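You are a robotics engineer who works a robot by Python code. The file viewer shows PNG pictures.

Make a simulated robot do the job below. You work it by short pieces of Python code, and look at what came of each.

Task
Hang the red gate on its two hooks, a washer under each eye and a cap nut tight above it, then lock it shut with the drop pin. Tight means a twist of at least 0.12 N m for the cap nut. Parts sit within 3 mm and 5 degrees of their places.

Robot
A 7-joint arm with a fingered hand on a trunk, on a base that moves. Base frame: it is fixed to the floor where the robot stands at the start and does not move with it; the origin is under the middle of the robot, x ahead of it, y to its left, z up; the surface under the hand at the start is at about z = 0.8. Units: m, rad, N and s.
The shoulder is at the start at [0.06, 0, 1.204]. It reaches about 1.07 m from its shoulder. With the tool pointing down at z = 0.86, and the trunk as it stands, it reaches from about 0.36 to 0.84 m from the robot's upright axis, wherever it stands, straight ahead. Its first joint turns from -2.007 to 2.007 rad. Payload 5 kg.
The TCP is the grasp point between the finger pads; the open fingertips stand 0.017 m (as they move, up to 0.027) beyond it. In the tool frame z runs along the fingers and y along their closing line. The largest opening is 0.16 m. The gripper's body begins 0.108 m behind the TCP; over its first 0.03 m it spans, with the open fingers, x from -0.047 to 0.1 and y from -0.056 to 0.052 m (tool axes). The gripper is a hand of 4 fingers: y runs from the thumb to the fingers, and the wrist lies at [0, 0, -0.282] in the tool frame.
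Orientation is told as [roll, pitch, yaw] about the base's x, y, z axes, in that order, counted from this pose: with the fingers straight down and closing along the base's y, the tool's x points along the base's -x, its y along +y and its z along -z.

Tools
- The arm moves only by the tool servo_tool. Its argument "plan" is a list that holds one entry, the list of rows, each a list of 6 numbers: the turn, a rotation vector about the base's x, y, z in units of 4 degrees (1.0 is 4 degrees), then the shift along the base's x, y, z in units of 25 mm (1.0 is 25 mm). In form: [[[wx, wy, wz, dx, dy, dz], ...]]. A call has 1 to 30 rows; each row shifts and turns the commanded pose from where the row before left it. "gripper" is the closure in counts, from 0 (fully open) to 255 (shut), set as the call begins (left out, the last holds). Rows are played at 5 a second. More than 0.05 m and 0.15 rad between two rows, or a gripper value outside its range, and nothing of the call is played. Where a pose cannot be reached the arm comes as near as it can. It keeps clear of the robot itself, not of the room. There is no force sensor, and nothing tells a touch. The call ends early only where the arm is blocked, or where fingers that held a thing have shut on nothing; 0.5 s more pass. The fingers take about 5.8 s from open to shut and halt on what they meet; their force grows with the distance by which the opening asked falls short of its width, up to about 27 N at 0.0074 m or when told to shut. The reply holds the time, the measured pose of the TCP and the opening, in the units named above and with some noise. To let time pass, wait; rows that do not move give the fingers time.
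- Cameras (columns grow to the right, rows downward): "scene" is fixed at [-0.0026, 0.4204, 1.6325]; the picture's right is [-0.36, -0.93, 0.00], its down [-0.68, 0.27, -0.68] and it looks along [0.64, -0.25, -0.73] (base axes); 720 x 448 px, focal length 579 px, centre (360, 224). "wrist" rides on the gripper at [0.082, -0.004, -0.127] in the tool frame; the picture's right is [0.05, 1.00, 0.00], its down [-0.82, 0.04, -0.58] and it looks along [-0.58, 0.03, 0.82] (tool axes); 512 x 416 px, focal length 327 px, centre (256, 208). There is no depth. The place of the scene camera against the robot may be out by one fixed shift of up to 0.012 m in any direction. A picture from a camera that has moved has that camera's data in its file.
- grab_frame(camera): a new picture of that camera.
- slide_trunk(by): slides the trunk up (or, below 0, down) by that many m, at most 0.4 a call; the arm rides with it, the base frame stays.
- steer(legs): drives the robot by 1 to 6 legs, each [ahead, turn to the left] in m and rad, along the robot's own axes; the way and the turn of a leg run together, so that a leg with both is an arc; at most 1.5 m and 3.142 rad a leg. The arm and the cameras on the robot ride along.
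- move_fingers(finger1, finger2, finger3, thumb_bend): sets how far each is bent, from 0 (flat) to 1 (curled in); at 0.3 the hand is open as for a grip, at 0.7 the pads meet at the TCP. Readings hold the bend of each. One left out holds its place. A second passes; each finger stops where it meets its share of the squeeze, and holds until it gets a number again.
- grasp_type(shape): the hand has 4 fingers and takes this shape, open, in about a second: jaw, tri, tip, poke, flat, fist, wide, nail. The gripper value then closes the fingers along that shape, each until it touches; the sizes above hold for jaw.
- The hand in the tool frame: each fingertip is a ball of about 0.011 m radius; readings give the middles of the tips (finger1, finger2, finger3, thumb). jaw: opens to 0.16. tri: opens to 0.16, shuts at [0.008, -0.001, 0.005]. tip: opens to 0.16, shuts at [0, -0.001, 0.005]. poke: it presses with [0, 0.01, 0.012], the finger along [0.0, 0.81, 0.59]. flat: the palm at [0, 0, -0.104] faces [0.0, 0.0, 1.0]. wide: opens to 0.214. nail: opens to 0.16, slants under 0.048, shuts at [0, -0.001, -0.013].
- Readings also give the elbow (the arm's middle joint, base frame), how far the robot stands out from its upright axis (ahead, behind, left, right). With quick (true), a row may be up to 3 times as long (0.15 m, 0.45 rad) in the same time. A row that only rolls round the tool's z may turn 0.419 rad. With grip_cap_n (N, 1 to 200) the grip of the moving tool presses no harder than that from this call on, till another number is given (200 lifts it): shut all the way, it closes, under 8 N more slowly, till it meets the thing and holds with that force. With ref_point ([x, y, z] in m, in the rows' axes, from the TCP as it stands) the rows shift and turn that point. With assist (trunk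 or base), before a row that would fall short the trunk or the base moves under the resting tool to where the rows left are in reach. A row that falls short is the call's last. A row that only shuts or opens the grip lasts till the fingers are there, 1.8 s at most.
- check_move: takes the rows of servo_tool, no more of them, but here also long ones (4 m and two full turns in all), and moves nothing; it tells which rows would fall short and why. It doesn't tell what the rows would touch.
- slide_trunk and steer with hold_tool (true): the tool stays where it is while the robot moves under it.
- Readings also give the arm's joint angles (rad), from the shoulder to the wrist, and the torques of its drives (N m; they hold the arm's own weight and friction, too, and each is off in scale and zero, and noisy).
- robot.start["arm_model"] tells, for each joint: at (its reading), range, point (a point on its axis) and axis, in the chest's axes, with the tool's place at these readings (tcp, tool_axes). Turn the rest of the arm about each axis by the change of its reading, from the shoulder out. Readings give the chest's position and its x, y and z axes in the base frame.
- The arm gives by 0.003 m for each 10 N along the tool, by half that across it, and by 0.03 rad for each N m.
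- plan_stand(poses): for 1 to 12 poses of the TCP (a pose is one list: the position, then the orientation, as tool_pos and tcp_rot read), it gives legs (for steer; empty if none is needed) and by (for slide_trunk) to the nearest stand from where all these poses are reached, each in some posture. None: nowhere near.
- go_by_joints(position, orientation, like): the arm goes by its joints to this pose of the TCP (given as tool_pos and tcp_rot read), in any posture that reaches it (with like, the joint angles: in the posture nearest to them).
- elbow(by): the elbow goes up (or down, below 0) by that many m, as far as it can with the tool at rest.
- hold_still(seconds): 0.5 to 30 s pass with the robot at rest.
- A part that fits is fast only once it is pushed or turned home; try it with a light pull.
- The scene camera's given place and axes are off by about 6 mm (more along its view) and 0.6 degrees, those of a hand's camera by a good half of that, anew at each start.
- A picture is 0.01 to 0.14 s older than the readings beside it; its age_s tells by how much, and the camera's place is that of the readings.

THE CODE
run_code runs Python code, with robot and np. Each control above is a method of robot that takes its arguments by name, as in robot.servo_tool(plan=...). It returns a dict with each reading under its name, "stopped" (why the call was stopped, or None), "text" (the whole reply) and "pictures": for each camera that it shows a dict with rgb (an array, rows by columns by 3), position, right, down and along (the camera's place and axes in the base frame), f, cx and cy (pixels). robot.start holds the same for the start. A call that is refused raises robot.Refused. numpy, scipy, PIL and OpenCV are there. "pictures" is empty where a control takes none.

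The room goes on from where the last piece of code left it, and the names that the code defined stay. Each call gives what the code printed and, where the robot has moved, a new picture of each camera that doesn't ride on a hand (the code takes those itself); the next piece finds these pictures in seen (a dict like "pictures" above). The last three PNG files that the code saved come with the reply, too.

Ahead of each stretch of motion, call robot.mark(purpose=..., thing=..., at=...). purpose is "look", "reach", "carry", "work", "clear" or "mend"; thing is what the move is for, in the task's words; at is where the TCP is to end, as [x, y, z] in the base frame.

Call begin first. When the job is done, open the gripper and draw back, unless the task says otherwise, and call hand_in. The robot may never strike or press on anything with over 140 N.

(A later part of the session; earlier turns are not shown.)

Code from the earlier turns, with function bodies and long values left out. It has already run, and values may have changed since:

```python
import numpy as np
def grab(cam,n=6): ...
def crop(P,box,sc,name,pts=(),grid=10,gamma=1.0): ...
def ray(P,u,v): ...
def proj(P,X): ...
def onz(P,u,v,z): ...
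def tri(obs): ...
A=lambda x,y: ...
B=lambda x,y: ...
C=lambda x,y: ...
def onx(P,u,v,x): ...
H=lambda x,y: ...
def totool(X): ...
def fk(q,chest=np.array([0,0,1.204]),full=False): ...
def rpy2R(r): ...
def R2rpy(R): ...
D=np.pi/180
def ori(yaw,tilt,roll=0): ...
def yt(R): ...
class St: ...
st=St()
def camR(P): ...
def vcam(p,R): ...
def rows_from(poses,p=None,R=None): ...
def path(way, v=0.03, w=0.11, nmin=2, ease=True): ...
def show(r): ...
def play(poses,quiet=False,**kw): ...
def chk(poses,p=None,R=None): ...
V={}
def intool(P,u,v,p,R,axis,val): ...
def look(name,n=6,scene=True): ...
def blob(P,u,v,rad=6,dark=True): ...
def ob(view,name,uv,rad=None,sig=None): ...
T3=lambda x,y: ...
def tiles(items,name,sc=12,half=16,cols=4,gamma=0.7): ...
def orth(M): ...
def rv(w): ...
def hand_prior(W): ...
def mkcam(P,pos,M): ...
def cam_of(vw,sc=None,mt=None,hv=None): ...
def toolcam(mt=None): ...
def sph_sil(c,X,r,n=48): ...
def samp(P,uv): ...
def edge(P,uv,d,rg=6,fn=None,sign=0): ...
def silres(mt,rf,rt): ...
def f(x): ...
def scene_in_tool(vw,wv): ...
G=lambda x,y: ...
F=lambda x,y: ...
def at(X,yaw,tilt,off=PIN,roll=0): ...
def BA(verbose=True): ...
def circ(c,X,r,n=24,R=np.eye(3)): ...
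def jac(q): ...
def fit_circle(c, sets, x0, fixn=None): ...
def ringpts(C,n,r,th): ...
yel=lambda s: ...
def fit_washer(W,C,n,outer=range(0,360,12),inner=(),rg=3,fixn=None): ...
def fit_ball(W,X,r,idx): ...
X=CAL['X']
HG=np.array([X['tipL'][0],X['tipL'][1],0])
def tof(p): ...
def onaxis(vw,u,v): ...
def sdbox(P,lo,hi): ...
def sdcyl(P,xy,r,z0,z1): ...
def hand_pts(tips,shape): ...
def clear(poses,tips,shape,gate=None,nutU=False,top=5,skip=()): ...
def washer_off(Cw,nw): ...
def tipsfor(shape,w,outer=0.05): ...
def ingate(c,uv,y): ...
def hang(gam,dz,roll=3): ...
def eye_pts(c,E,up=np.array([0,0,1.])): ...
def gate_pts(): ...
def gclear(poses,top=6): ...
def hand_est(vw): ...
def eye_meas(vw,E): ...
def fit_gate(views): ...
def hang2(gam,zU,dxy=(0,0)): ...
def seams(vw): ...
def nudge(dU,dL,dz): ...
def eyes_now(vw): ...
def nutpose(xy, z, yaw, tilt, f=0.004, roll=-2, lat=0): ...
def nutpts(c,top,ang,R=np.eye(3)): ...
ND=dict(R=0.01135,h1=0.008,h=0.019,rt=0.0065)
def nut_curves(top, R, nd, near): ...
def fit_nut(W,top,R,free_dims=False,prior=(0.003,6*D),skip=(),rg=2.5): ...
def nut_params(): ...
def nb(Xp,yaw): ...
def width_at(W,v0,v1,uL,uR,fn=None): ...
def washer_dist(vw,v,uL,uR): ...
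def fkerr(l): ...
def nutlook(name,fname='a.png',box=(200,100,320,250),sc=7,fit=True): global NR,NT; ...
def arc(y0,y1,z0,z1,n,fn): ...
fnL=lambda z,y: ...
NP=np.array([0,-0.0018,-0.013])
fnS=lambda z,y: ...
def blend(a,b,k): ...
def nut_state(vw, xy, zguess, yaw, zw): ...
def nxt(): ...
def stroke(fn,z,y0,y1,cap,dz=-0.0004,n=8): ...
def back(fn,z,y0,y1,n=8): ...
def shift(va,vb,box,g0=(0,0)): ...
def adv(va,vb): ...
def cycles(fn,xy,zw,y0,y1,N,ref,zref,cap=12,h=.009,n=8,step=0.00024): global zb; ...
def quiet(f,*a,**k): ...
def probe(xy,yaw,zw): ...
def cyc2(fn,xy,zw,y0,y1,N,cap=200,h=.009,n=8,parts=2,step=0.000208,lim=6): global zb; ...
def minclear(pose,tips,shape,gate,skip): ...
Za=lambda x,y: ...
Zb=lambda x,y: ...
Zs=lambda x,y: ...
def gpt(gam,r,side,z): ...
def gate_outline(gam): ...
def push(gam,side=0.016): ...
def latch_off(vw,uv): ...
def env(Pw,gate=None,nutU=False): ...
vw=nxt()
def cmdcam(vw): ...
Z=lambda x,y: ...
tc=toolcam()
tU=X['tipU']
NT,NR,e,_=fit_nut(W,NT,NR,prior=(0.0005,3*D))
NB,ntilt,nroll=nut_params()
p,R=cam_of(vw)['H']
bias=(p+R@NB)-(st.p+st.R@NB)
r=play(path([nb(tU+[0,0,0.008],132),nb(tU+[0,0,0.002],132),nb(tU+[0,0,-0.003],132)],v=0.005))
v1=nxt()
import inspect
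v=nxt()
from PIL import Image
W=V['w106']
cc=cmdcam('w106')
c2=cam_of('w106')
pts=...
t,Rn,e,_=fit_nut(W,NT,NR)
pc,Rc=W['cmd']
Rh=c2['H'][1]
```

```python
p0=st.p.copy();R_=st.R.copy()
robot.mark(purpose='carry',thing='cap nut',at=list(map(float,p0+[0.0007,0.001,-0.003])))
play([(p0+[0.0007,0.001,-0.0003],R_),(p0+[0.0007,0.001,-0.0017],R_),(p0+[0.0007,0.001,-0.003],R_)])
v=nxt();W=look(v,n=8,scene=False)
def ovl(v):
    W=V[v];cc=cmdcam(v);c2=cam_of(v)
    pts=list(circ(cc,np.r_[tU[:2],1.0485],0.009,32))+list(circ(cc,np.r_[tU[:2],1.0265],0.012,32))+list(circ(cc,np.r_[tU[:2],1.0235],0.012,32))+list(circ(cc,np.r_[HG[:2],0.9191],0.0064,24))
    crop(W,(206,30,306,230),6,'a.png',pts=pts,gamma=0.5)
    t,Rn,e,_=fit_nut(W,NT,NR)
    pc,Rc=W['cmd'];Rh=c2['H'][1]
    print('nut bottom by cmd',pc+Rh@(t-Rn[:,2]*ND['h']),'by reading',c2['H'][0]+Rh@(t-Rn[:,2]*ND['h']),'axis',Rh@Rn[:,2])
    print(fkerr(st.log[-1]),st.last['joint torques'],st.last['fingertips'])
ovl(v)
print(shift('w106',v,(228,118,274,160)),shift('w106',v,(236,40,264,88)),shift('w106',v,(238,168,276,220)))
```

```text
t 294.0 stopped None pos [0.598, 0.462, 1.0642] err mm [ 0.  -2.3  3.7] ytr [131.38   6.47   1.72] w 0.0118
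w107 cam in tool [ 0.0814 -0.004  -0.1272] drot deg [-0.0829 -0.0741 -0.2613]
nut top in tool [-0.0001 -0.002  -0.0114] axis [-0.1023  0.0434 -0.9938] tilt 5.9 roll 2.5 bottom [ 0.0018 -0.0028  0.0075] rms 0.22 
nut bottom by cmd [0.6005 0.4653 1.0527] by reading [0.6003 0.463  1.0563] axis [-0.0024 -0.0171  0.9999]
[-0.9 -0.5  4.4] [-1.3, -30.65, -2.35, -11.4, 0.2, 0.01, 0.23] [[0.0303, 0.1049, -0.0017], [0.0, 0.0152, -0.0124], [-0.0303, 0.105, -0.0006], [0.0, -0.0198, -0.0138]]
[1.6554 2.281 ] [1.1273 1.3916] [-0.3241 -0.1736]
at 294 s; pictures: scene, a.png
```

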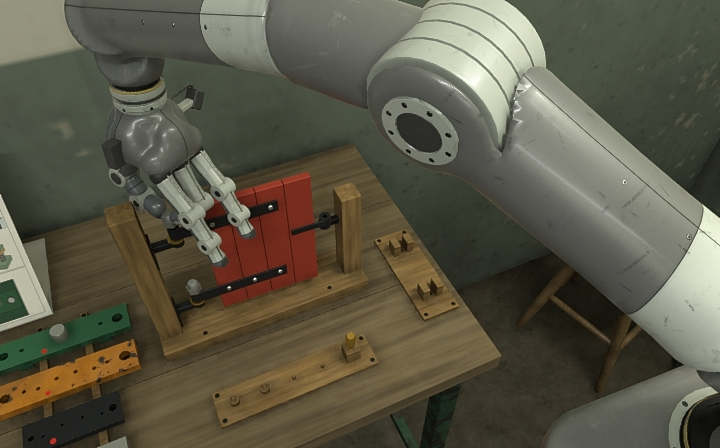

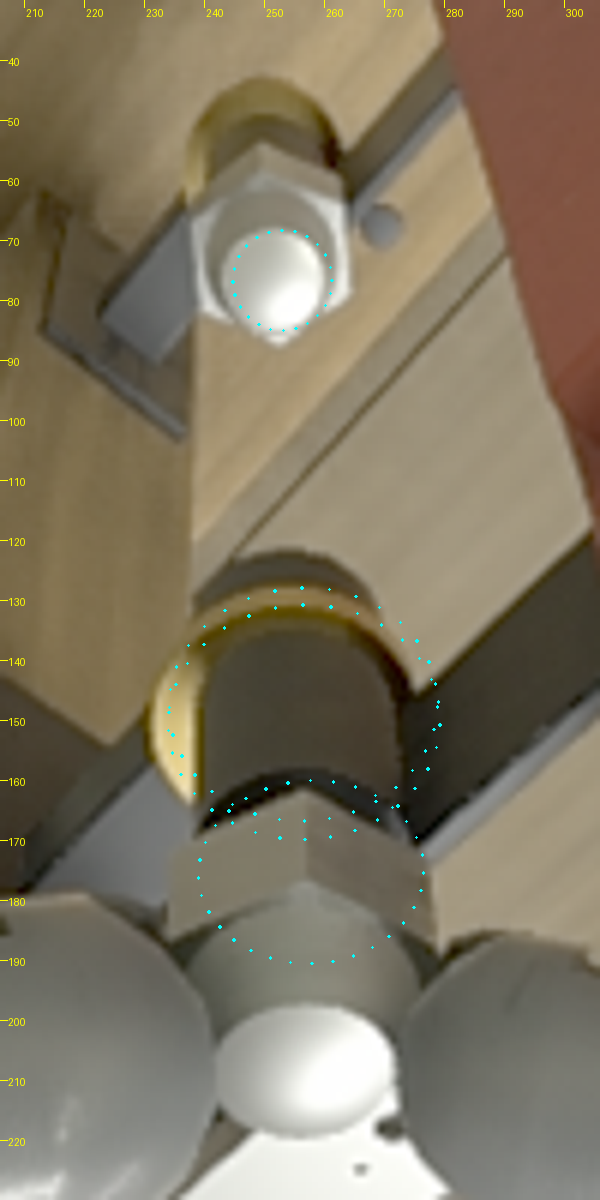

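```python
def axis_h(vw,zw=1.0265):
    # washer circle fit + nut fit in the tool frame -> height of nut and hand's true position
    W=V[vw];Rh=cam_of(vw)['H'][1];cc=cmdcam(vw);pc=W['cmd'][0];yaw=yt(Rh)[0]
    return cc
W=V['w107'];cc=cmdcam('w107')
print(nut_state('w107',tU,1.055,132,1.0265))
print(nut_state('w106',tU,1.058,132,1.0265))
crop(V['w107'],(216,110,296,230),9,'a.png',gamma=0.45)
S=grab('scene',8);uv=proj(cam_of('w106s'),tU);print(uv)
crop(S,(int(uv[0])-30,int(uv[1])-30,int(uv[0])+30,int(uv[1])+40),14,'b.png',gamma=0.6)
print([ (i,fkerr(l)) for i,l in list(enumerate(st.log))[-10:]])
print(X)
```

```text
w107 nut bottom z 1.0525 xy [0.6 1.5] angle-yaw -0.9 dz 0.1
(np.float64(1.0525340415606963), np.float64(-0.8717016990076445))
w106 nut bottom z 1.0570 xy [ 0.5 -0.1] angle-yaw -1.0 dz -0.1
(np.float64(1.0569667490878945), np.float64(-1.0273314267474234))
[170.0909 221.206 ]
[(106, array([-0.4,  0.9,  2.2])), (107, array([-0.5,  2.3,  2.2])), (108, array([0.2, 2.7, 1.2])), (109, array([-0.1,  0.6,  0.4])), (110, array([-0.6,  1.7,  1. ])), (111, array([-0.2,  2.7,  1.3])), (112, array([-0.4,  2. ,  1.3])), (113, array([-0.8,  3.2, -0.4])), (114, array([-1. , -0.3,  3.6])), (115, array([-0.9, -0.5,  4.4]))]
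{'bs_fl': array([0.6315, 0.4719, 0.8244]), 'bs_fr': array([0.6461, 0.2527, 0.8244]), 'bs_nl': array([0.5676, 0.4677, 0.8244]), 'bs_nr': array([0.5823, 0.2484, 0.8244]), 'eyeL': array([0.4554, 0.0796, 0.8678]), 'eyeU': array([0.4558, 0.0797, 1.0172]), 'g_fl': array([0.6571, 0.099 , 1.0421]), 'g_fr': array([0.6578, 0.087 , 1.0421]), 'g_nl': array([0.4917, 0.0877, 1.042 ]), 'g_nr': array([0.4928, 0.0764, 1.042 ]), 'gs_fl': array([0.6661, 0.12  , 0.8057]), 'keep': array([0.615 , 0.2406, 0.9602]), 'p_fl': array([0.6336, 0.2173, 1.0081]), 'p_fr': array([0.6351, 0.1845, 1.0081]), 'p_nl': array([0.5985, 0.2143, 1.0082]), 'p_nr': array([0.6014, 0.1817, 1.0081]), 'pin': array([0.4532, 0.2559, 0.8663]), 'stop_fr': array([0.643 , 0.2652, 0.8525]), 'stop_nl': array([0.6185, 0.2892, 0.854 ]), 'tab_fr': array([0.9657, 0.064 , 0.7975]), 'tipL': array([0.5998, 0.4639, 0.9089]), 'tipU': array([0.5999, 0.4638, 1.0592]), 'tr_fl': array([0.4611, 0.4726, 0.8075]), 'tr_fr': array([0.4772, 0.2294, 0.8075]), 'tr_nl': array([0.4173, 0.4697, 0.8075]), 'wa1': array([0.4407, 0.4492, 0.8182]), 'wa2': array([0.4438, 0.4016, 0.8181]), 'nutL': array([0.447 , 0.3535, 0.8264]), 'base_nl': array([0.5501, 0.5362, 0.8229]), 'or_c': array([0.5423, 0.5679, 0.8296]), 'gs_nl': array([0.4817, 0.1083, 0.8069]), 'tr_nr': array([0.4333, 0.2263, 0.8075]), 'nutR': array([0.4496, 0.2914, 0.8264])}
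at 294 s; pictures: a.png, b.png
```

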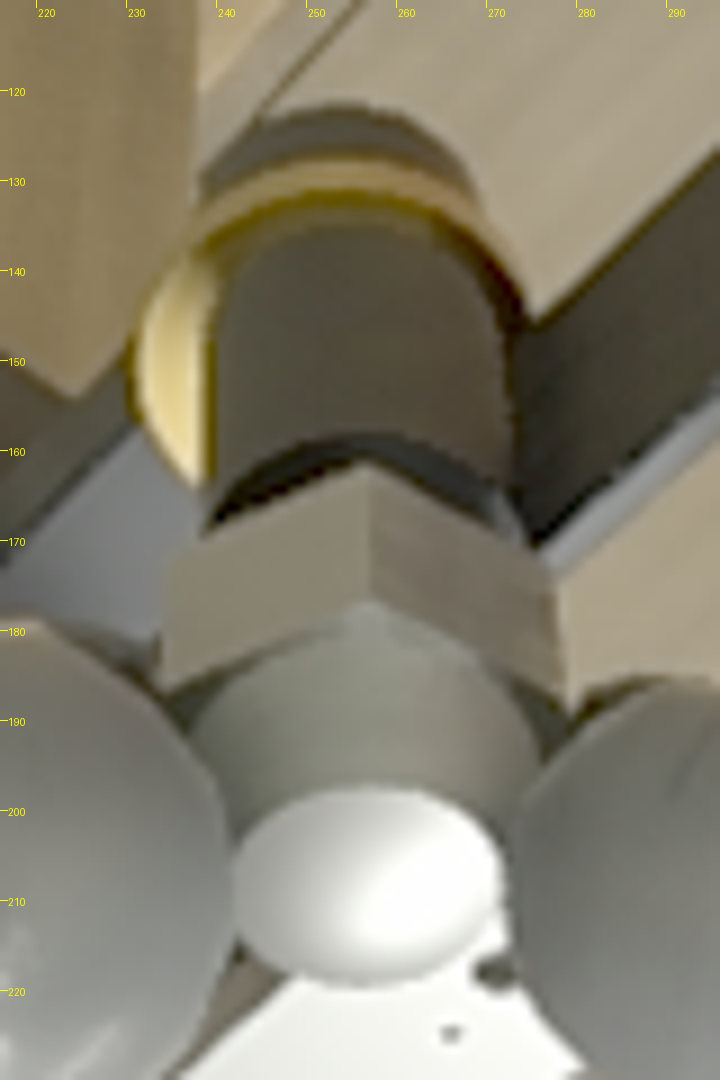

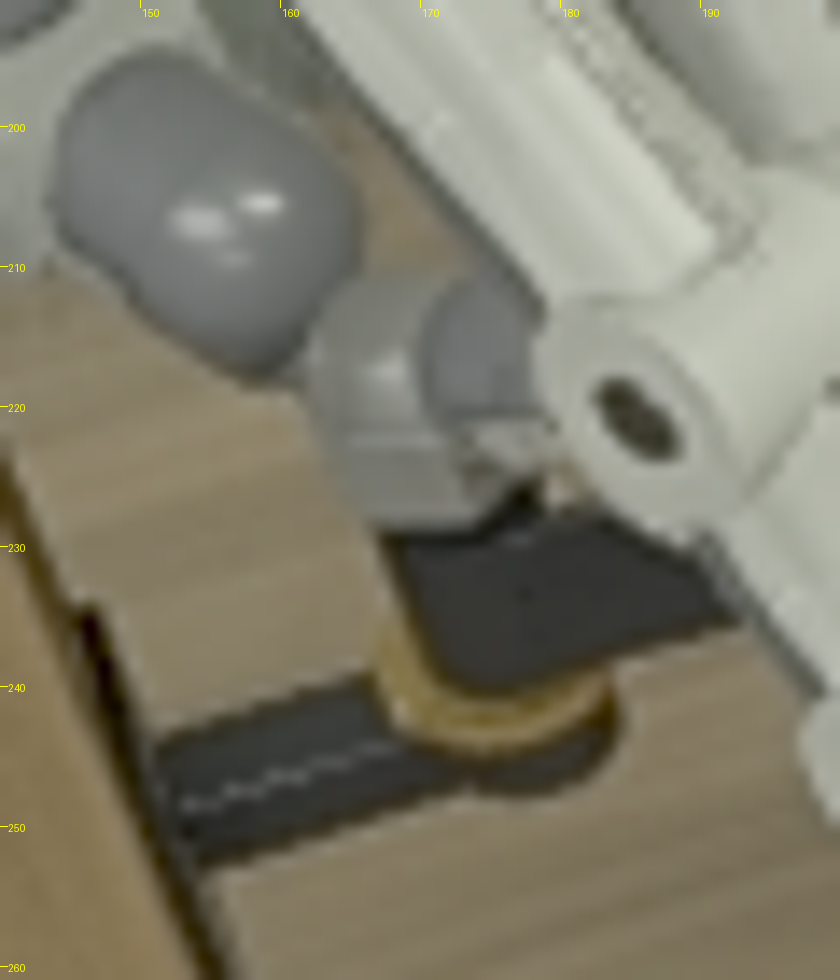

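```python
zb=1.052
for shape,h,w,off,roll in [('nail',.009,.029,NP,1),('nail',.020,.018,NP,1),('tip',.009,.029,np.array([0,-.001,.005]),3),('tip',.0165,.022,np.array([0,-.001,.005]),3)]:
    for tilt in (0,15):
        print(shape,h,tilt)
        for yaw in (30,35,40,45,50,55,130,135,140,145,150,155):
            print('  ',yaw,clear([at([HG[0],HG[1],zb+h],yaw,tilt,off=off,roll=roll)],tipsfor(shape,w,outer=.19),shape,gate=1.1,top=2))
```

```text
nail 0.009 0
   30 post:-10.6(f2.2@0) gate:-2.8(f4.2@0)
   35 post:-7.2(f2.2@0) gate:-0.8(f4.kn@0)
   40 post:-5.7(f3.1@0) gate:2.4(f4.kn@0)
   45 post:-2.5(f3.1@0) gate:5.6(f4.kn@0)
   50 post:1.6(f3.kn@0) eyeU:5.7(f4.2@0)
   55 post:2.0(f3.kn@0) eyeU:5.7(f4.2@0)
   130 post:5.1(f4.kn@0) strap:5.2(f2.2@0)
   135 post:1.5(f4.kn@0) strap:4.3(f2.2@0)
   140 post:-0.9(f4.kn@0) strap:3.4(f2.2@0)
   145 post:-4.1(f4.2@0) strap:2.5(f2.2@0)
   150 post:-7.5(f4.2@0) gate:-0.3(f1.kn@0)
   155 post:-10.8(f4.2@0) gate:-6.7(f1.kn@0)
nail 0.009 15
   30 post:-8.8(f2.2@0) gate:-4.3(f4.2@0)
   35 post:-5.5(f2.2@0) gate:-2.3(f4.kn@0)
   40 post:-2.2(f2.2@0) gate:0.3(f4.kn@0)
   45 post:1.2(f2.2@0) gate:3.6(f4.kn@0)
   50 post:4.4(f2.2@0) eyeU:5.7(f4.2@0)
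   55 eyeU:5.7(f4.2@0) post:7.5(f2.2@0)
   130 strap:5.3(f2.2@0) eyeU:5.7(f4.2@0)
   135 post:2.6(f4.kn@0) strap:4.4(f2.2@0)
   140 post:0.1(f4.kn@0) strap:3.4(f2.2@0)
   145 post:-2.1(f4.2@0) gate:2.1(f1.1@0)
   150 post:-5.5(f4.2@0) gate:-4.4(f1.1@0)
   155 gate:-10.5(f1.1@0) post:-8.9(f4.2@0)
nail 0.02 0
   30 post:-10.4(f2.2@0) gate:-1.8(f4.2@0)
   35 post:-7.1(f2.2@0) gate:0.5(f4.kn@0)
   40 post:-3.8(f2.2@0) gate:1.8(f4.kn@0)
   45 post:-0.3(f2.2@0) gate:4.8(f4.kn@0)
   50 post:2.1(f2.kn@0) pinU:7.5(f4.2@0)
   55 post:5.1(f2.kn@0) pinU:7.5(f4.2@0)
   130 post:5.7(f4.kn@0) pinU:7.5(f4.2@0)
   135 post:2.6(f4.1@0) pinU:7.5(f4.2@0)
   140 post:-1.0(f4.1@0) gate:6.7(f2.2@0)
   145 post:-4.6(f4.1@0) gate:4.0(f2.2@0)
   150 post:-8.1(f4.1@0) gate:1.1(f2.2@0)
   155 post:-11.6(f4.1@0) gate:-2.3(f1.kn@0)
nail 0.02 15
   30 post:-8.4(f2.kn@0) gate:-3.7(f4.2@0)
   35 post:-4.9(f2.2@0) gate:-1.0(f4.2@0)
   40 post:-1.4(f2.2@0) gate:1.6(f4.kn@0)
   45 post:1.6(f2.kn@0) gate:4.5(f4.2@0)
   50 post:3.5(f2.kn@0) gate:6.8(f4.kn@0)
   55 post:6.6(f2.kn@0) pinU:7.4(f4.2@0)
   130 post:6.9(f4.kn@0) pinU:7.4(f4.2@0)
   135 post:4.3(f4.kn@0) pinU:7.4(f4.2@0)
   140 post:0.8(f4.kn@0) gate:5.3(f2.2@0)
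   145 post:-2.8(f4.kn@0) gate:2.4(f2.2@0)
   150 post:-6.1(f4.kn@0) gate:-1.7(f1.kn@0)
   155 post:-8.7(f4.1@0) gate:-6.3(f1.kn@0)
tip 0.009 0
   30 post:-11.0(f2.2@0) gate:-2.6(f4.2@0)
   35 post:-7.6(f2.1@0) gate:-0.0(f4.kn@0)
   40 post:-4.1(f2.1@0) gate:3.1(f4.2@0)
   45 post:-0.6(f2.1@0) eyeU:5.7(f4.2@0)
   50 post:3.0(f2.1@0) eyeU:5.7(f4.2@0)
   55 post:5.3(f2.kn@0) eyeU:5.7(f4.2@0)
   130 post:4.7(f4.kn@0) strap:5.6(f2.2@0)
   135 post:1.5(f4.kn@0) strap:4.7(f2.2@0)
   140 post:-1.4(f4.1@0) strap:3.9(f2.2@0)
   145 post:-4.9(f4.1@0) gate:2.8(f2.kn@0)
   150 post:-8.3(f4.1@0) gate:-0.3(f2.kn@0)
   155 post:-11.6(f4.1@0) gate:-2.4(f2.2@0)
tip 0.009 15
   30 gate:-6.8(f4.2@0) post:-6.5(f2.kn@0)
   35 gate:-3.9(f4.2@0) post:-3.4(f2.kn@0)
   40 gate:-1.0(f4.2@0) post:0.2(f2.2@0)
   45 gate:2.0(f4.2@0) post:3.3(f2.2@0)
   50 gate:4.9(f4.2@0) eyeU:5.7(f4.2@0)
   55 eyeU:5.7(f4.2@0) gate:6.8(f4.kn@0)
   130 strap:5.5(f2.2@0) eyeU:5.7(f4.2@0)
   135 gate:4.4(f2.kn@0) strap:4.7(f2.2@0)
   140 post:2.9(f4.kn@0) gate:3.1(f2.kn@0)
   145 gate:0.5(f2.kn@0) post:1.3(f4.1@0)
   150 gate:-2.7(f2.2@0) post:-1.9(f4.1@0)
   155 gate:-6.4(f1.2@0) post:-5.5(f4.kn@0)
tip 0.0165 0
   30 post:-11.5(f2.1@0) gate:-0.1(f4.2@0)
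   35 post:-8.2(f2.1@0) gate:2.0(f4.2@0)
   40 post:-4.6(f2.1@0) gate:2.9(f4.kn@0)
   45 post:-1.1(f2.1@0) gate:5.5(f4.kn@0)
   50 post:2.4(f2.1@0) pinU:7.3(f4.2@0)
   55 post:5.9(f2.1@0) pinU:7.3(f4.2@0)
   130 post:5.2(f4.1@0) pinU:7.3(f4.2@0)
   135 post:2.0(f4.1@0) pinU:7.3(f4.2@0)
   140 post:-1.3(f4.1@0) gate:6.9(f2.2@0)
   145 post:-4.9(f4.1@0) gate:4.4(f2.2@0)
   150 post:-8.4(f4.1@0) gate:1.8(f2.2@0)
   155 post:-11.9(f4.1@0) gate:-0.6(f2.2@0)
tip 0.0165 15
   30 post:-6.3(f2.1@0) gate:-2.4(f4.2@0)
   35 post:-3.0(f2.kn@0) gate:-0.8(f4.kn@0)
   40 post:-1.6(f2.kn@0) gate:0.3(f4.kn@0)
   45 post:1.8(f2.kn@0) gate:3.4(f4.kn@0)
   50 post:5.2(f2.kn@0) gate:6.2(f4.2@0)
   55 pinU:7.3(f4.2@0) gate:8.1(f4.kn@0)
   130 pinU:7.3(f4.2@0) post:8.1(f4.kn@0)
   135 gate:6.0(f2.kn@0) post:6.2(f4.kn@0)
   140 gate:3.3(f2.kn@0) post:3.9(f4.kn@0)
   145 post:0.5(f4.kn@0) gate:1.7(f2.2@0)
   150 post:-3.1(f4.kn@0) gate:-0.8(f2.2@0)
   155 post:-5.9(f4.kn@0) gate:-3.2(f1.2@0)
at 294 s; pictures: none, as the robot has not moved
```

```python
for tilt in (0,6):
    print(tilt,clear([at([HG[0],HG[1],1.050+.008],y,tilt,off=NP,roll=0) for y in range(62,123,10)],tipsfor('nail',.029,outer=.19),'nail',gate=1.1,top=4))
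    print(tilt,clear([at([HG[0],HG[1],1.050+.008],y,tilt,off=NP,roll=0) for y in range(62,123,10)],tipsfor('nail',.018,outer=.19),'nail',gate=1.1,top=4))
NB=np.array([0.0021,-0.0028,0.0070]);zb=1.0547
Rh=cam_of('w107')['H'][1]
print('old',st.p,'read',st.last['tool_pos']);st.p=np.r_[HG[:2],zb]-st.R@NB;print('new',st.p)
ps=arc(132,62,zb,zb-0.0003,10,lambda z,y:nb([HG[0],HG[1],z],y))
print(chk(ps))
robot.mark(purpose='work',thing='cap nut',at=list(map(float,ps[-1][0])))
r=play(ps,gripper=255,grip_cap_n=8)
v=nxt();W=look(v,n=8,scene=False);ovl(v);print(nut_state(v,tU,zb,62,1.0265))
crop(W,(196,100,316,240),8,'b.png',gamma=0.5)
```

```text
0 eyeU:4.1(f4.2@0) strap:4.4(f2.2@6) pinU:7.8(f4.2@0) post:9.2(f3.kn@0)
0 eyeU:0.1(f4.2@0) strap:0.8(f2.2@6) pinU:2.3(f4.2@0) post:9.2(f3.kn@0)
6 eyeU:4.1(f4.2@0) strap:4.5(f2.2@6) pinU:7.8(f4.2@0) post:11.0(f4.kn@6)
6 eyeU:0.1(f4.2@5) strap:0.9(f2.2@6) pinU:2.3(f4.2@5) post:10.0(f4.kn@6)
old [0.598  0.4643 1.0605] read [0.598, 0.462, 1.0642]
new [0.5971 0.463  1.062 ]
every row is in reach
fingertips at the last pose, as now bent (base frame): [[0.492, 0.489, 1.062], [0.585, 0.472, 1.074], [0.52, 0.542, 1.069], [0.617, 0.455, 1.075]]
t 296.3 stopped None pos [0.5991, 0.4654, 1.0629] err mm [ 0.9 -0.8  1.2] ytr [61.76  6.47  1.66] w 0.0119
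w108 cam in tool [ 0.0835 -0.0047 -0.1283] drot deg [-0.0009 -0.1305 -0.3073]
nut top in tool [ 0.0001 -0.0016 -0.0125] axis [-0.1002  0.0275 -0.9946] tilt 5.8 roll 1.6 bottom [ 0.0021 -0.0022  0.0065] rms 0.20 
nut bottom by cmd [0.5993 0.4641 1.0549] by reading [0.6    0.4625 1.0565] axis [-0.0056 -0.0128  0.9999]
[ 0.6 -1.5  0.7] [-2.1, -29.64, -3.97, -11.21, 0.68, 0.93, 0.22] [[0.0299, 0.0948, 0.0037], [0.0, 0.0152, -0.0124], [-0.0303, 0.0951, 0.0042], [0.0, -0.0198, -0.0138]]
w108 nut bottom z 1.0556 xy [-0.5  0.5] angle-yaw 0.2 dz -1.0
(np.float64(1.0556264124501122), np.float64(0.23651917323245897))
at 296 s; pictures: scene, a.png, b.png
```

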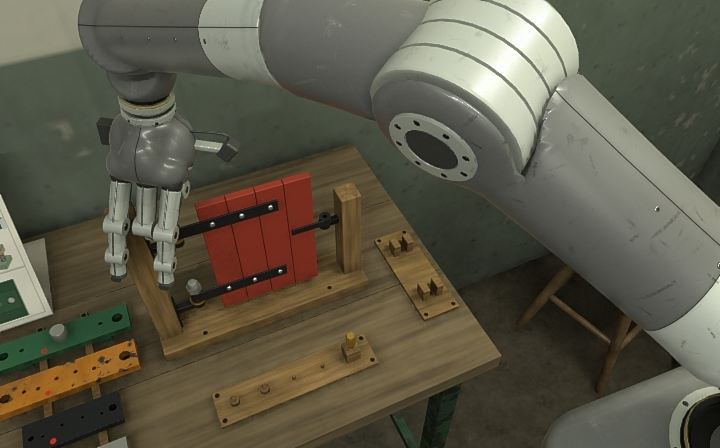

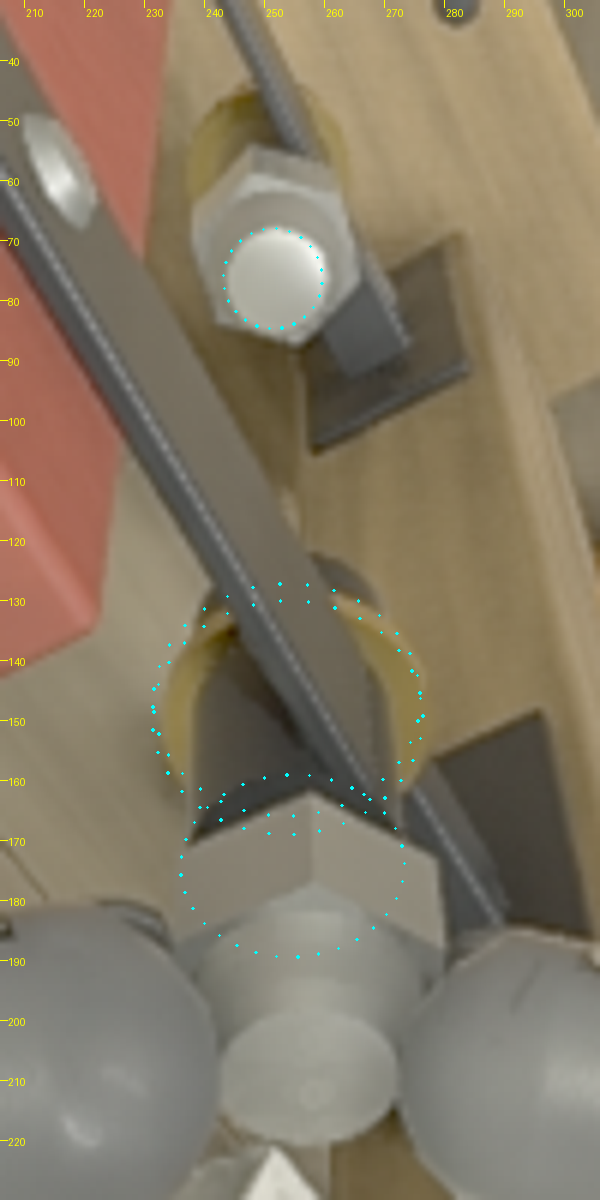

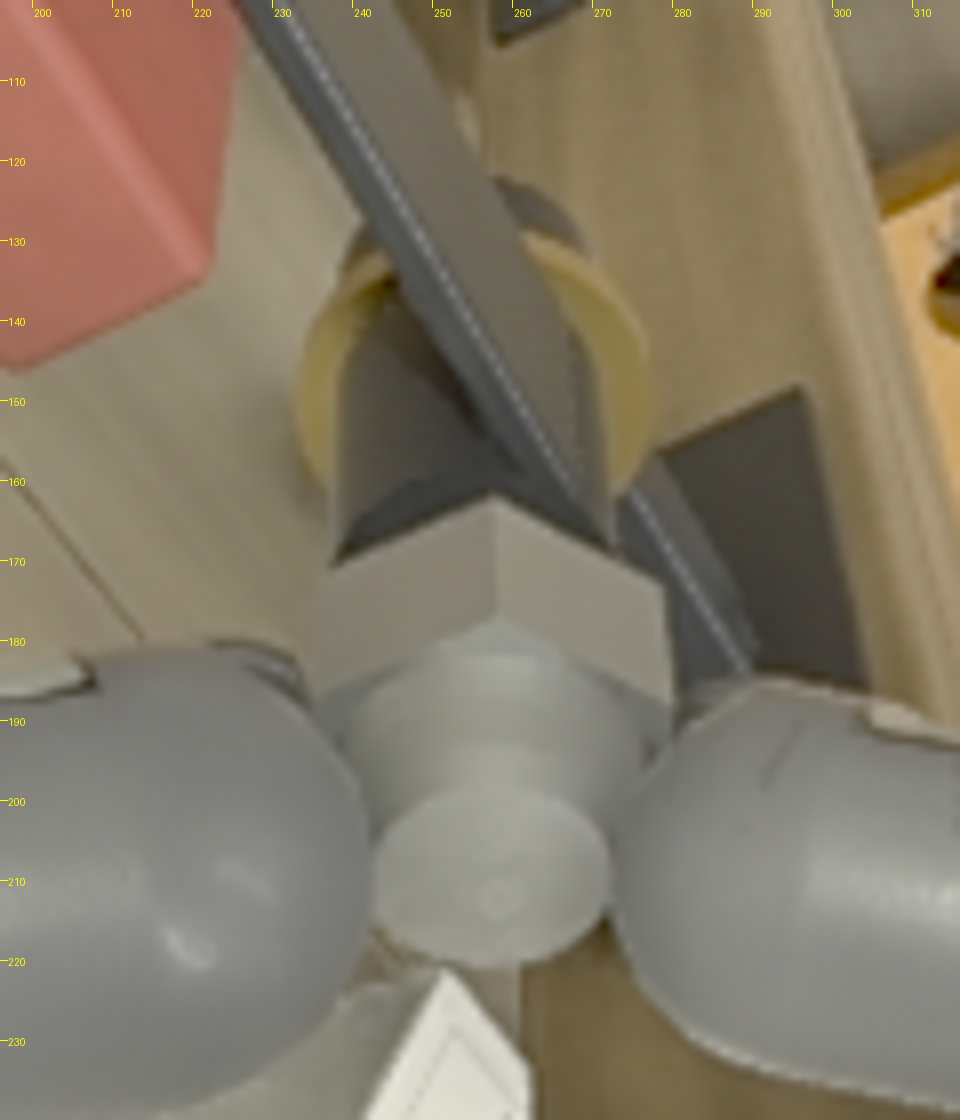

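```python
zb=1.0547
fU=lambda z,y:nutpose(HG,z,y,0,f=0.0,roll=1)
ps=[]
sp=np.ones(8);sp[0]=sp[-1]=.55;s=np.cumsum(sp)/sp.sum()
z0=(st.p+st.R@NP)[2];print(z0,st.p+st.R@NP)
for k in s: ps.append(nutpose(HG,z0+(zb+.009-z0)*k,62+60*k,ntilt*(1-k),f=0,roll=nroll+(1-nroll)*k))
r=play([(st.p,st.R)]+ps,gripper=208)
v=nxt();W=look(v,n=8,scene=False);print(nut_state(v,tU,zb,122,1.0265));print(fkerr(st.log[-1]),r['fingertips'],r['joint torques'])
cc=cmdcam(v)
pts=list(circ(cc,np.r_[tU[:2],1.0485],0.009,32))+list(circ(cc,np.r_[tU[:2],1.0265],0.012,32))+list(circ(cc,np.r_[tU[:2],1.0235],0.012,32))+list(circ(cc,np.r_[HG[:2],0.9191],0.0064,24))+nutpts(cc,np.r_[HG[:2],zb+.0191],122)
crop(W,(196,20,316,230),5,'a.png',pts=pts,gamma=0.5)
crop(W,(196,90,316,230),8,'b.png',gamma=0.5)
```

```text
1.0745293374595617 [0.5994 0.4639 1.0745]
t 299.4 stopped None pos [0.5986, 0.4636, 1.0519] err mm [0.4 0.9 1.2] ytr [121.98  -0.11   1.03] w 0.0293
w109 cam in tool [ 0.0825 -0.002  -0.1287] drot deg [-0.0148 -0.0125 -0.0222]
w109 nut bottom z 1.0544 xy [ 0.2 -0.3] angle-yaw -0.3 dz 0.0
(np.float64(1.0543566156893363), np.float64(-0.2525956994514047))
[-0.6  0.9  0.8] [[0.03, 0.1225, -0.0122], [0.0001, 0.0258, -0.0118], [-0.0303, 0.1238, -0.0143], [0.0002, -0.0279, -0.0146]] [-1.33, -32.61, -3.71, -11.48, 0.12, 0.02, 0.19]
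at 299 s; pictures: scene, a.png, b.png
```

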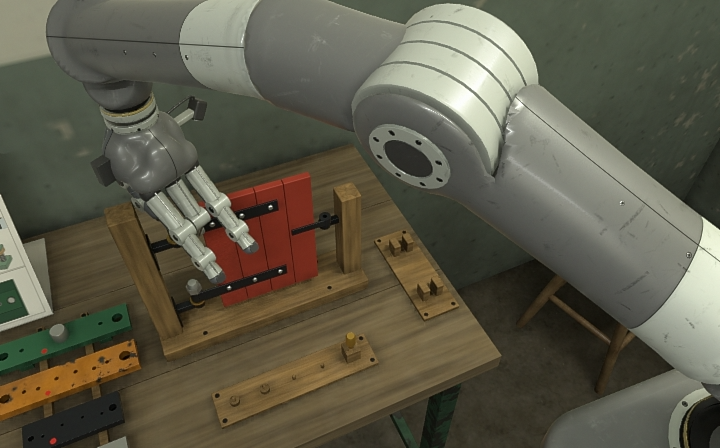

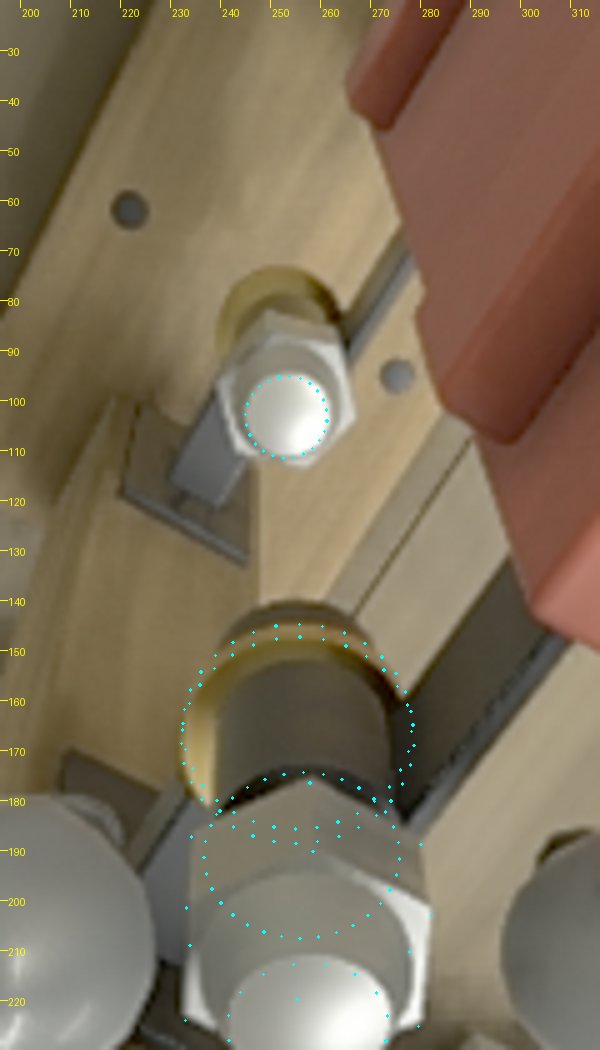

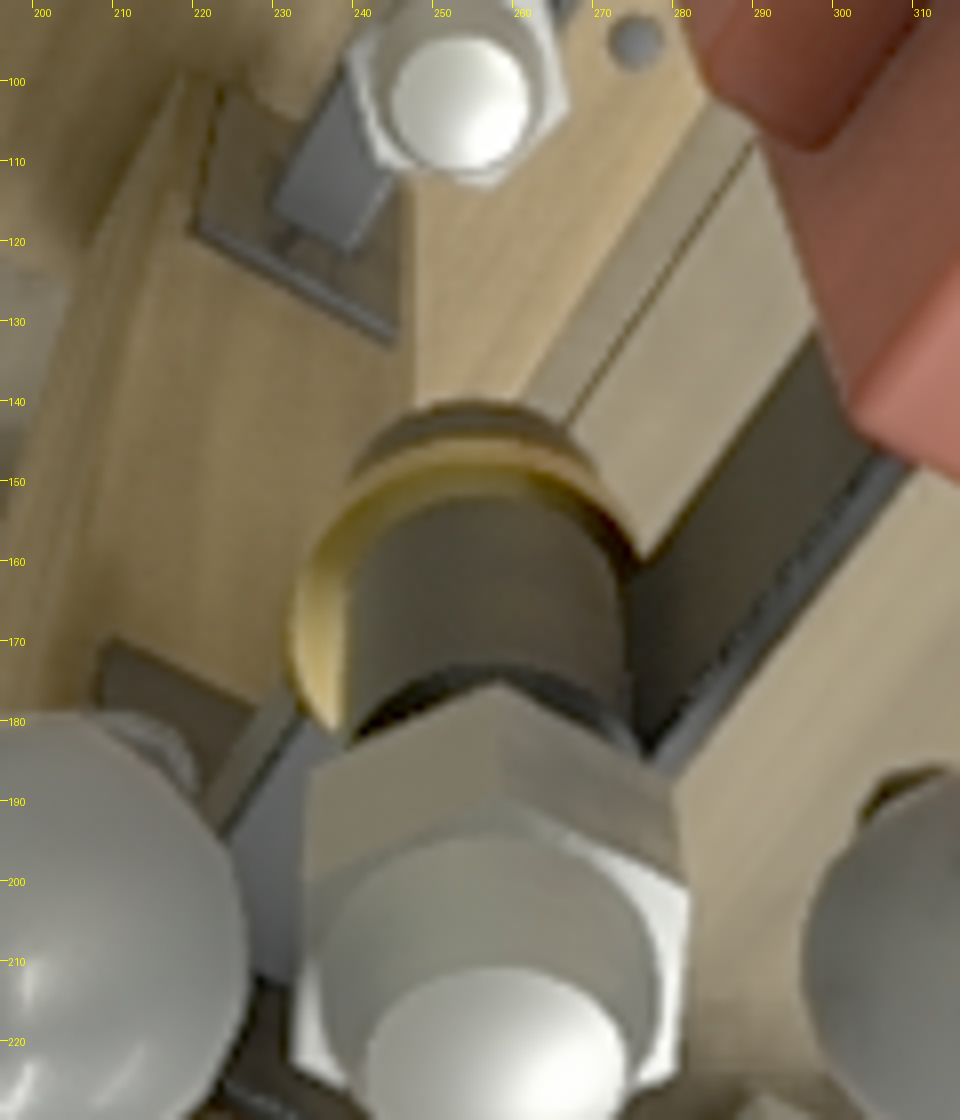

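```python
WBU=(230,138,272,165);NBU=(238,196,280,240)
refU='w109';zrefU=1.0544;zb=1.0544
def nutz(v,zg):
    ca,cb=cmdcam(refU),V[v]['cmd'];pa=V[refU]['cmd'][0];d=pa-cb[0]
    dirn=np.array([np.cos(122*D),np.sin(122*D),0])
    Xw=np.r_[HG[:2],1.024]-0.010*dirn;Xn=np.r_[HG[:2],zrefU+0.016]
    pw=proj(ca,Xw+d)-proj(ca,Xw);pn=proj(ca,Xn+d+[0,0,zg-zrefU])-proj(ca,Xn)
    sw=shift(refU,v,WBU,pw);sn=shift(refU,v,NBU,pn)
    k=(proj(ca,Xn+[0,0,.001])-proj(ca,Xn))[1]
    return zg+((sn-pn)[1]-1.3*(sw-pw)[1])/k*1e-3,sw-pw
def cycU(N,cap=12,h=.009,step=0.000208):
    global zb
    vs=[]
    for i in range(N):
        v1=quiet(stroke,fU,zb+h,122,62,cap,dz=-step,n=8);z1,a=quiet(nut_state,v1,HG,zb-step,62,1.0265)
        vs.append(v1);L=st.last;print(v1,'t',L['t'],'lag %.1f'%a,'w',L['grip_width'],'yaw %.1f'%yt(rpy2R(L['tcp_rot']))[0],L['joint torques'][4:],L['fingertips'][1],L['fingertips'][3],fkerr(st.log[-1]))
        if abs(a)>7 or L['stopped'] or np.abs(fkerr(st.log[-1])).max()>3.5 or L['grip_width']>0.021: print('halt');break
        v2=quiet(back,fU,zb+h-step,62,122,n=8);z2,a=quiet(nut_state,v2,HG,zb-step,122,1.0265);vs.append(v2)
        z3,res=nutz(v2,zb-step);print('   ',v2,'z %.4f / %.5f lag %.1f'%(z2,z3,a),res,st.last['joint torques'][6],fkerr(st.log[-1]))
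        ok=abs(a)<7 and not st.last['stopped'] and abs(z3-zb+step)<0.00035;zb-=step
        if not ok: print('halt2');break
    tiles([(v,(258,195),56,[]) for v in vs[-4:]],'a.png',sc=4,half=56,cols=4,gamma=0.55)
cycU(2)
```

```text
w110 t 302.4 lag 0.8 w 0.0147 yaw 61.6 [-0.12, 0.37, 0.17] [-0.0005, 0.016, -0.0111] [-0.0007, -0.0224, -0.015] [-1.2  1.3 -0.1]
    w111 z 1.0519 / 1.05381 lag 0.6 [1.2464 1.9615] 0.2 [0.1 1.6 1.4]
halt2
at 305 s; pictures: scene, a.png
```

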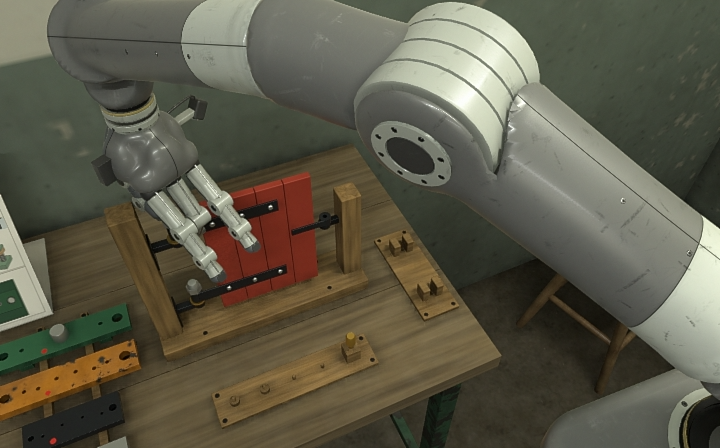

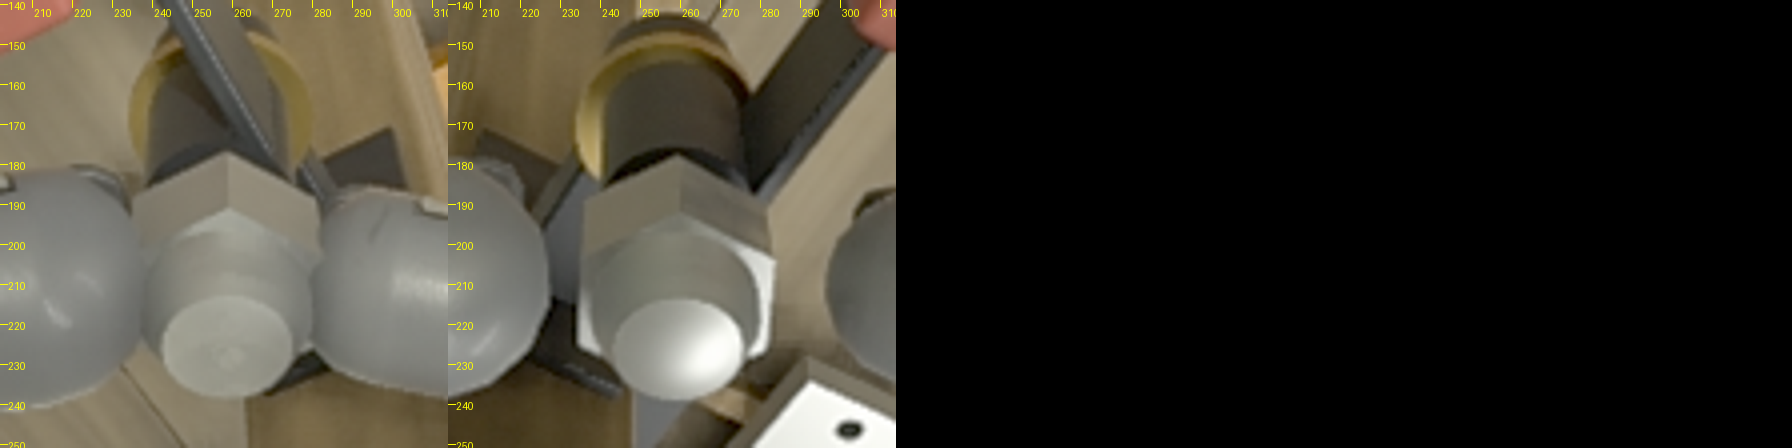

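```python
def nutz(v,zg):
    ca,cb=cmdcam(refU),V[v]['cmd'];pa=V[refU]['cmd'][0];d=pa-cb[0]
    dirn=np.array([np.cos(122*D),np.sin(122*D),0])
    Xw=np.r_[HG[:2],1.024]-0.010*dirn;Xn=np.r_[HG[:2],zrefU+0.016];Xl=np.r_[HG[:2],0.912]
    pw=proj(ca,Xw+d)-proj(ca,Xw);pn=proj(ca,Xn+d+[0,0,zg-zrefU])-proj(ca,Xn);pl=proj(ca,Xl+d)-proj(ca,Xl)
    sw=shift(refU,v,WBU,pw+1);sn=shift(refU,v,NBU,pn+1.1*(sw-pw));sl=shift(refU,v,(238,84,268,114),pl+.6*(sw-pw))
    J=lambda X:np.array([(proj(ca,X+e*1e-3)-proj(ca,X))[1] for e in (dirn,np.array([0,0,1.]))])
    x=np.linalg.lstsq(np.array([J(Xw)/.03,J(Xl)/.2,[0,1/.7],[1/1.,0]]),[(sw-pw)[1]/.03,(sl-pl)[1]/.2,0,0],rcond=None)[0]
    return zg+((sn-pn)[1]-J(Xn)@x)/J(Xn)[1]*1e-3,np.r_[(sw-pw)[0]/1.9,-x]
print(nutz('w111',zb))
src=inspect.getsource(cycU).replace('0.00035','0.0006');exec(src)
cycU(5)
```

```text
(np.float64(1.05414244999611), array([ 0.656 , -1.127 ,  0.1015]))
w112 t 308.4 lag 1.5 w 0.0146 yaw 61.8 [0.69, 0.83, 0.2] [0.0004, 0.0158, -0.0123] [-0.0006, -0.0215, -0.0139] [-0.4 -0.5  0.7]
    w113 z 1.0534 / 1.05427 lag 1.3 [ 1.0957 -0.8128  0.6607] 0.25 [ 0.7 -0.7  0.3]
w114 t 314.4 lag 1.9 w 0.0139 yaw 61.7 [0.56, 0.34, 0.18] [0.0, 0.016, -0.0118] [-0.0004, -0.0216, -0.0146] [-1.  -0.2  1.2]
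    w115 z 1.0529 / 1.05395 lag 2.2 [ 1.6571 -0.6335  0.511 ] 0.24 [0.7 1.4 0.5]
w116 t 320.5 lag 2.5 w 0.0146 yaw 62.1 [0.47, 0.28, 0.17] [-0.0003, 0.0174, -0.0129] [-0.0004, -0.0219, -0.0144] [-0.2 -1.4  1.1]
    w117 z 1.0532 / 1.05356 lag 2.8 [-0.0702 -0.1009 -0.2281] 0.18 [ 0.  -1.9  0.8]
w118 t 326.5 lag 2.6 w 0.014 yaw 61.8 [0.32, 1.02, 0.23] [-0.0003, 0.0161, -0.0122] [0.0, -0.0221, -0.0142] [-0.3  0.8  2.3]
    w119 z 1.0532 / 1.05372 lag 2.3 [ 0.5552 -0.0205 -0.8657] 0.23 [ 0.5 -1.4  0.7]
w120 t 332.6 lag 2.5 w 0.0143 yaw 61.7 [0.41, 0.54, 0.13] [-0.0002, 0.0162, -0.0119] [0.0004, -0.0207, -0.0141] [ 0.4 -0.9  1.3]
    w121 z 1.0534 / 1.05350 lag 2.6 [ 0.987   0.1089 -0.3037] 0.2 [0.6 0.2 1. ]
at 336 s; pictures: scene, a.png
```

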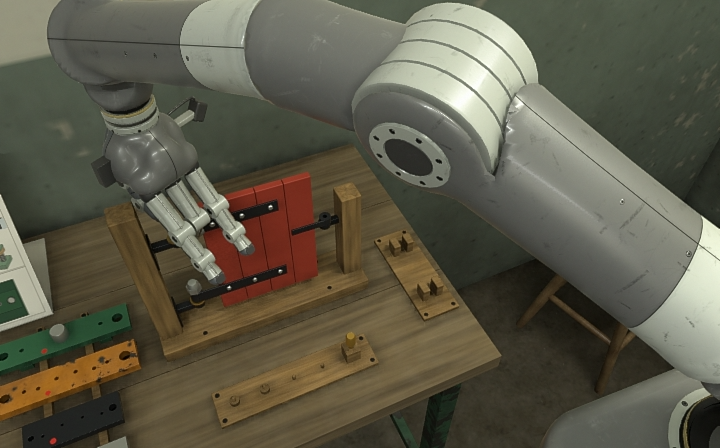

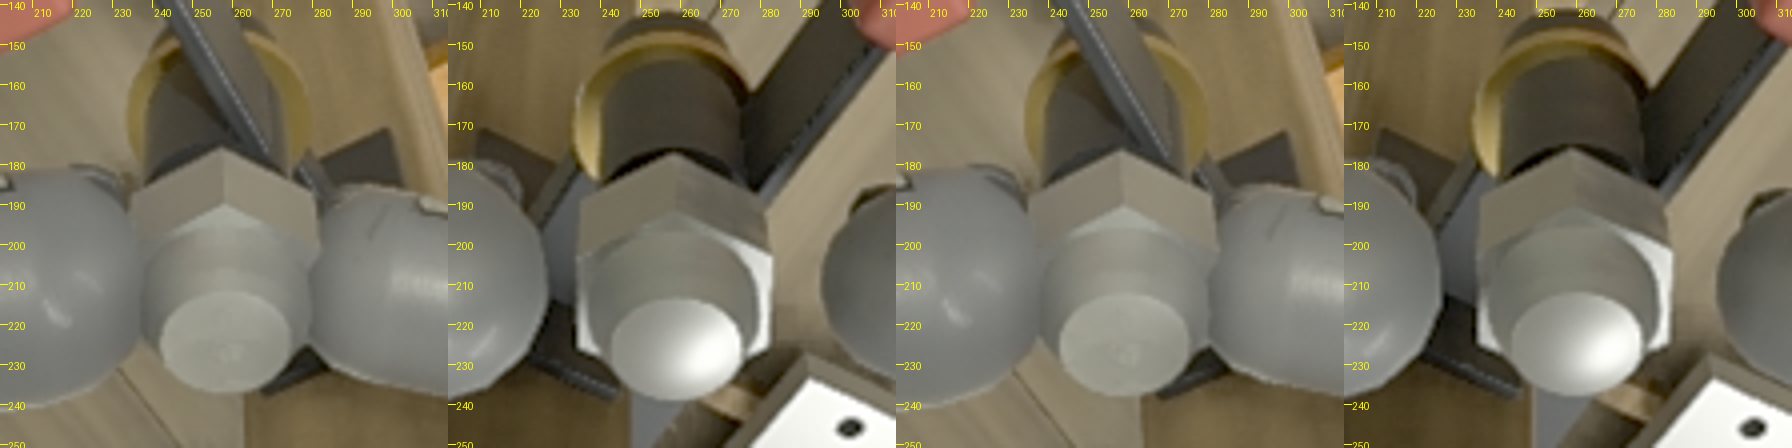

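```python
cycU(7);print(zb)
```

```text
w122 t 338.6 lag 2.6 w 0.0148 yaw 61.8 [0.47, 0.22, 0.2] [0.0002, 0.0169, -0.0121] [-0.0003, -0.0203, -0.0135] [ 0.  -0.3 -0.2]
    w123 z 1.0506 / 1.05278 lag 3.0 [-0.1968 -1.0998  1.072 ] 0.23 [ 0.2 -1.2  2.4]
w124 t 344.7 lag 2.9 w 0.0142 yaw 61.7 [0.54, 0.43, 0.16] [0.0005, 0.0166, -0.0126] [0.0005, -0.0221, -0.0141] [-1.6 -0.8  1.6]
    w125 z 1.0516 / 1.05267 lag 2.9 [ 1.0794 -0.7213  0.885 ] 0.22 [0.3 0.3 2.6]
w126 t 350.8 lag 3.3 w 0.0141 yaw 61.9 [0.56, 0.91, 0.2] [-0.0001, 0.0167, -0.0112] [-0.0004, -0.0219, -0.0136] [-0.3 -0.6  2.6]
    w127 z 1.0532 / 1.05243 lag 3.0 [0.9384 0.5747 0.3783] 0.23 [ 1.1 -0.1  2.5]
w128 t 356.7 lag 3.3 w 0.015 yaw 61.8 [0.63, 0.26, 0.21] [0.0009, 0.0172, -0.0116] [0.0002, -0.0212, -0.0141] [0.  1.1 2.5]
    w129 z 1.0524 / 1.05197 lag 3.8 [0.7339 0.5915 0.0821] 0.17 [-0.1  1.   3.2]
w130 t 362.8 lag 3.5 w 0.0146 yaw 61.9 [0.55, 0.33, 0.19] [0.0002, 0.0165, -0.0126] [-0.0002, -0.0212, -0.0145] [-0.9  0.5  2. ]
    w131 z 1.0524 / 1.05188 lag 4.3 [0.5348 0.2041 0.8139] 0.19 [-0.2  0.4  2.3]
w132 t 368.8 lag 3.6 w 0.0142 yaw 61.6 [0.62, 0.32, 0.16] [0.0001, 0.0174, -0.0111] [0.0003, -0.0206, -0.0139] [-0.5  0.6  1.4]
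    w133 z 1.0506 / 1.05179 lag 3.9 [ 0.6264 -0.8362  1.5306] 0.25 [ 0.6 -0.6  3.1]
w134 t 374.9 lag 4.1 w 0.0144 yaw 62.1 [0.07, 0.51, 0.19] [-0.0001, 0.0171, -0.0115] [0.0003, -0.0207, -0.0149] [-0.2 -0.6  2.6]
    w135 z 1.0510 / 1.05129 lag 4.4 [1.1068 0.229  0.7556] 0.24 [0.6 0.4 3.4]
1.0516960000000002
at 378 s; pictures: scene, a.png
```

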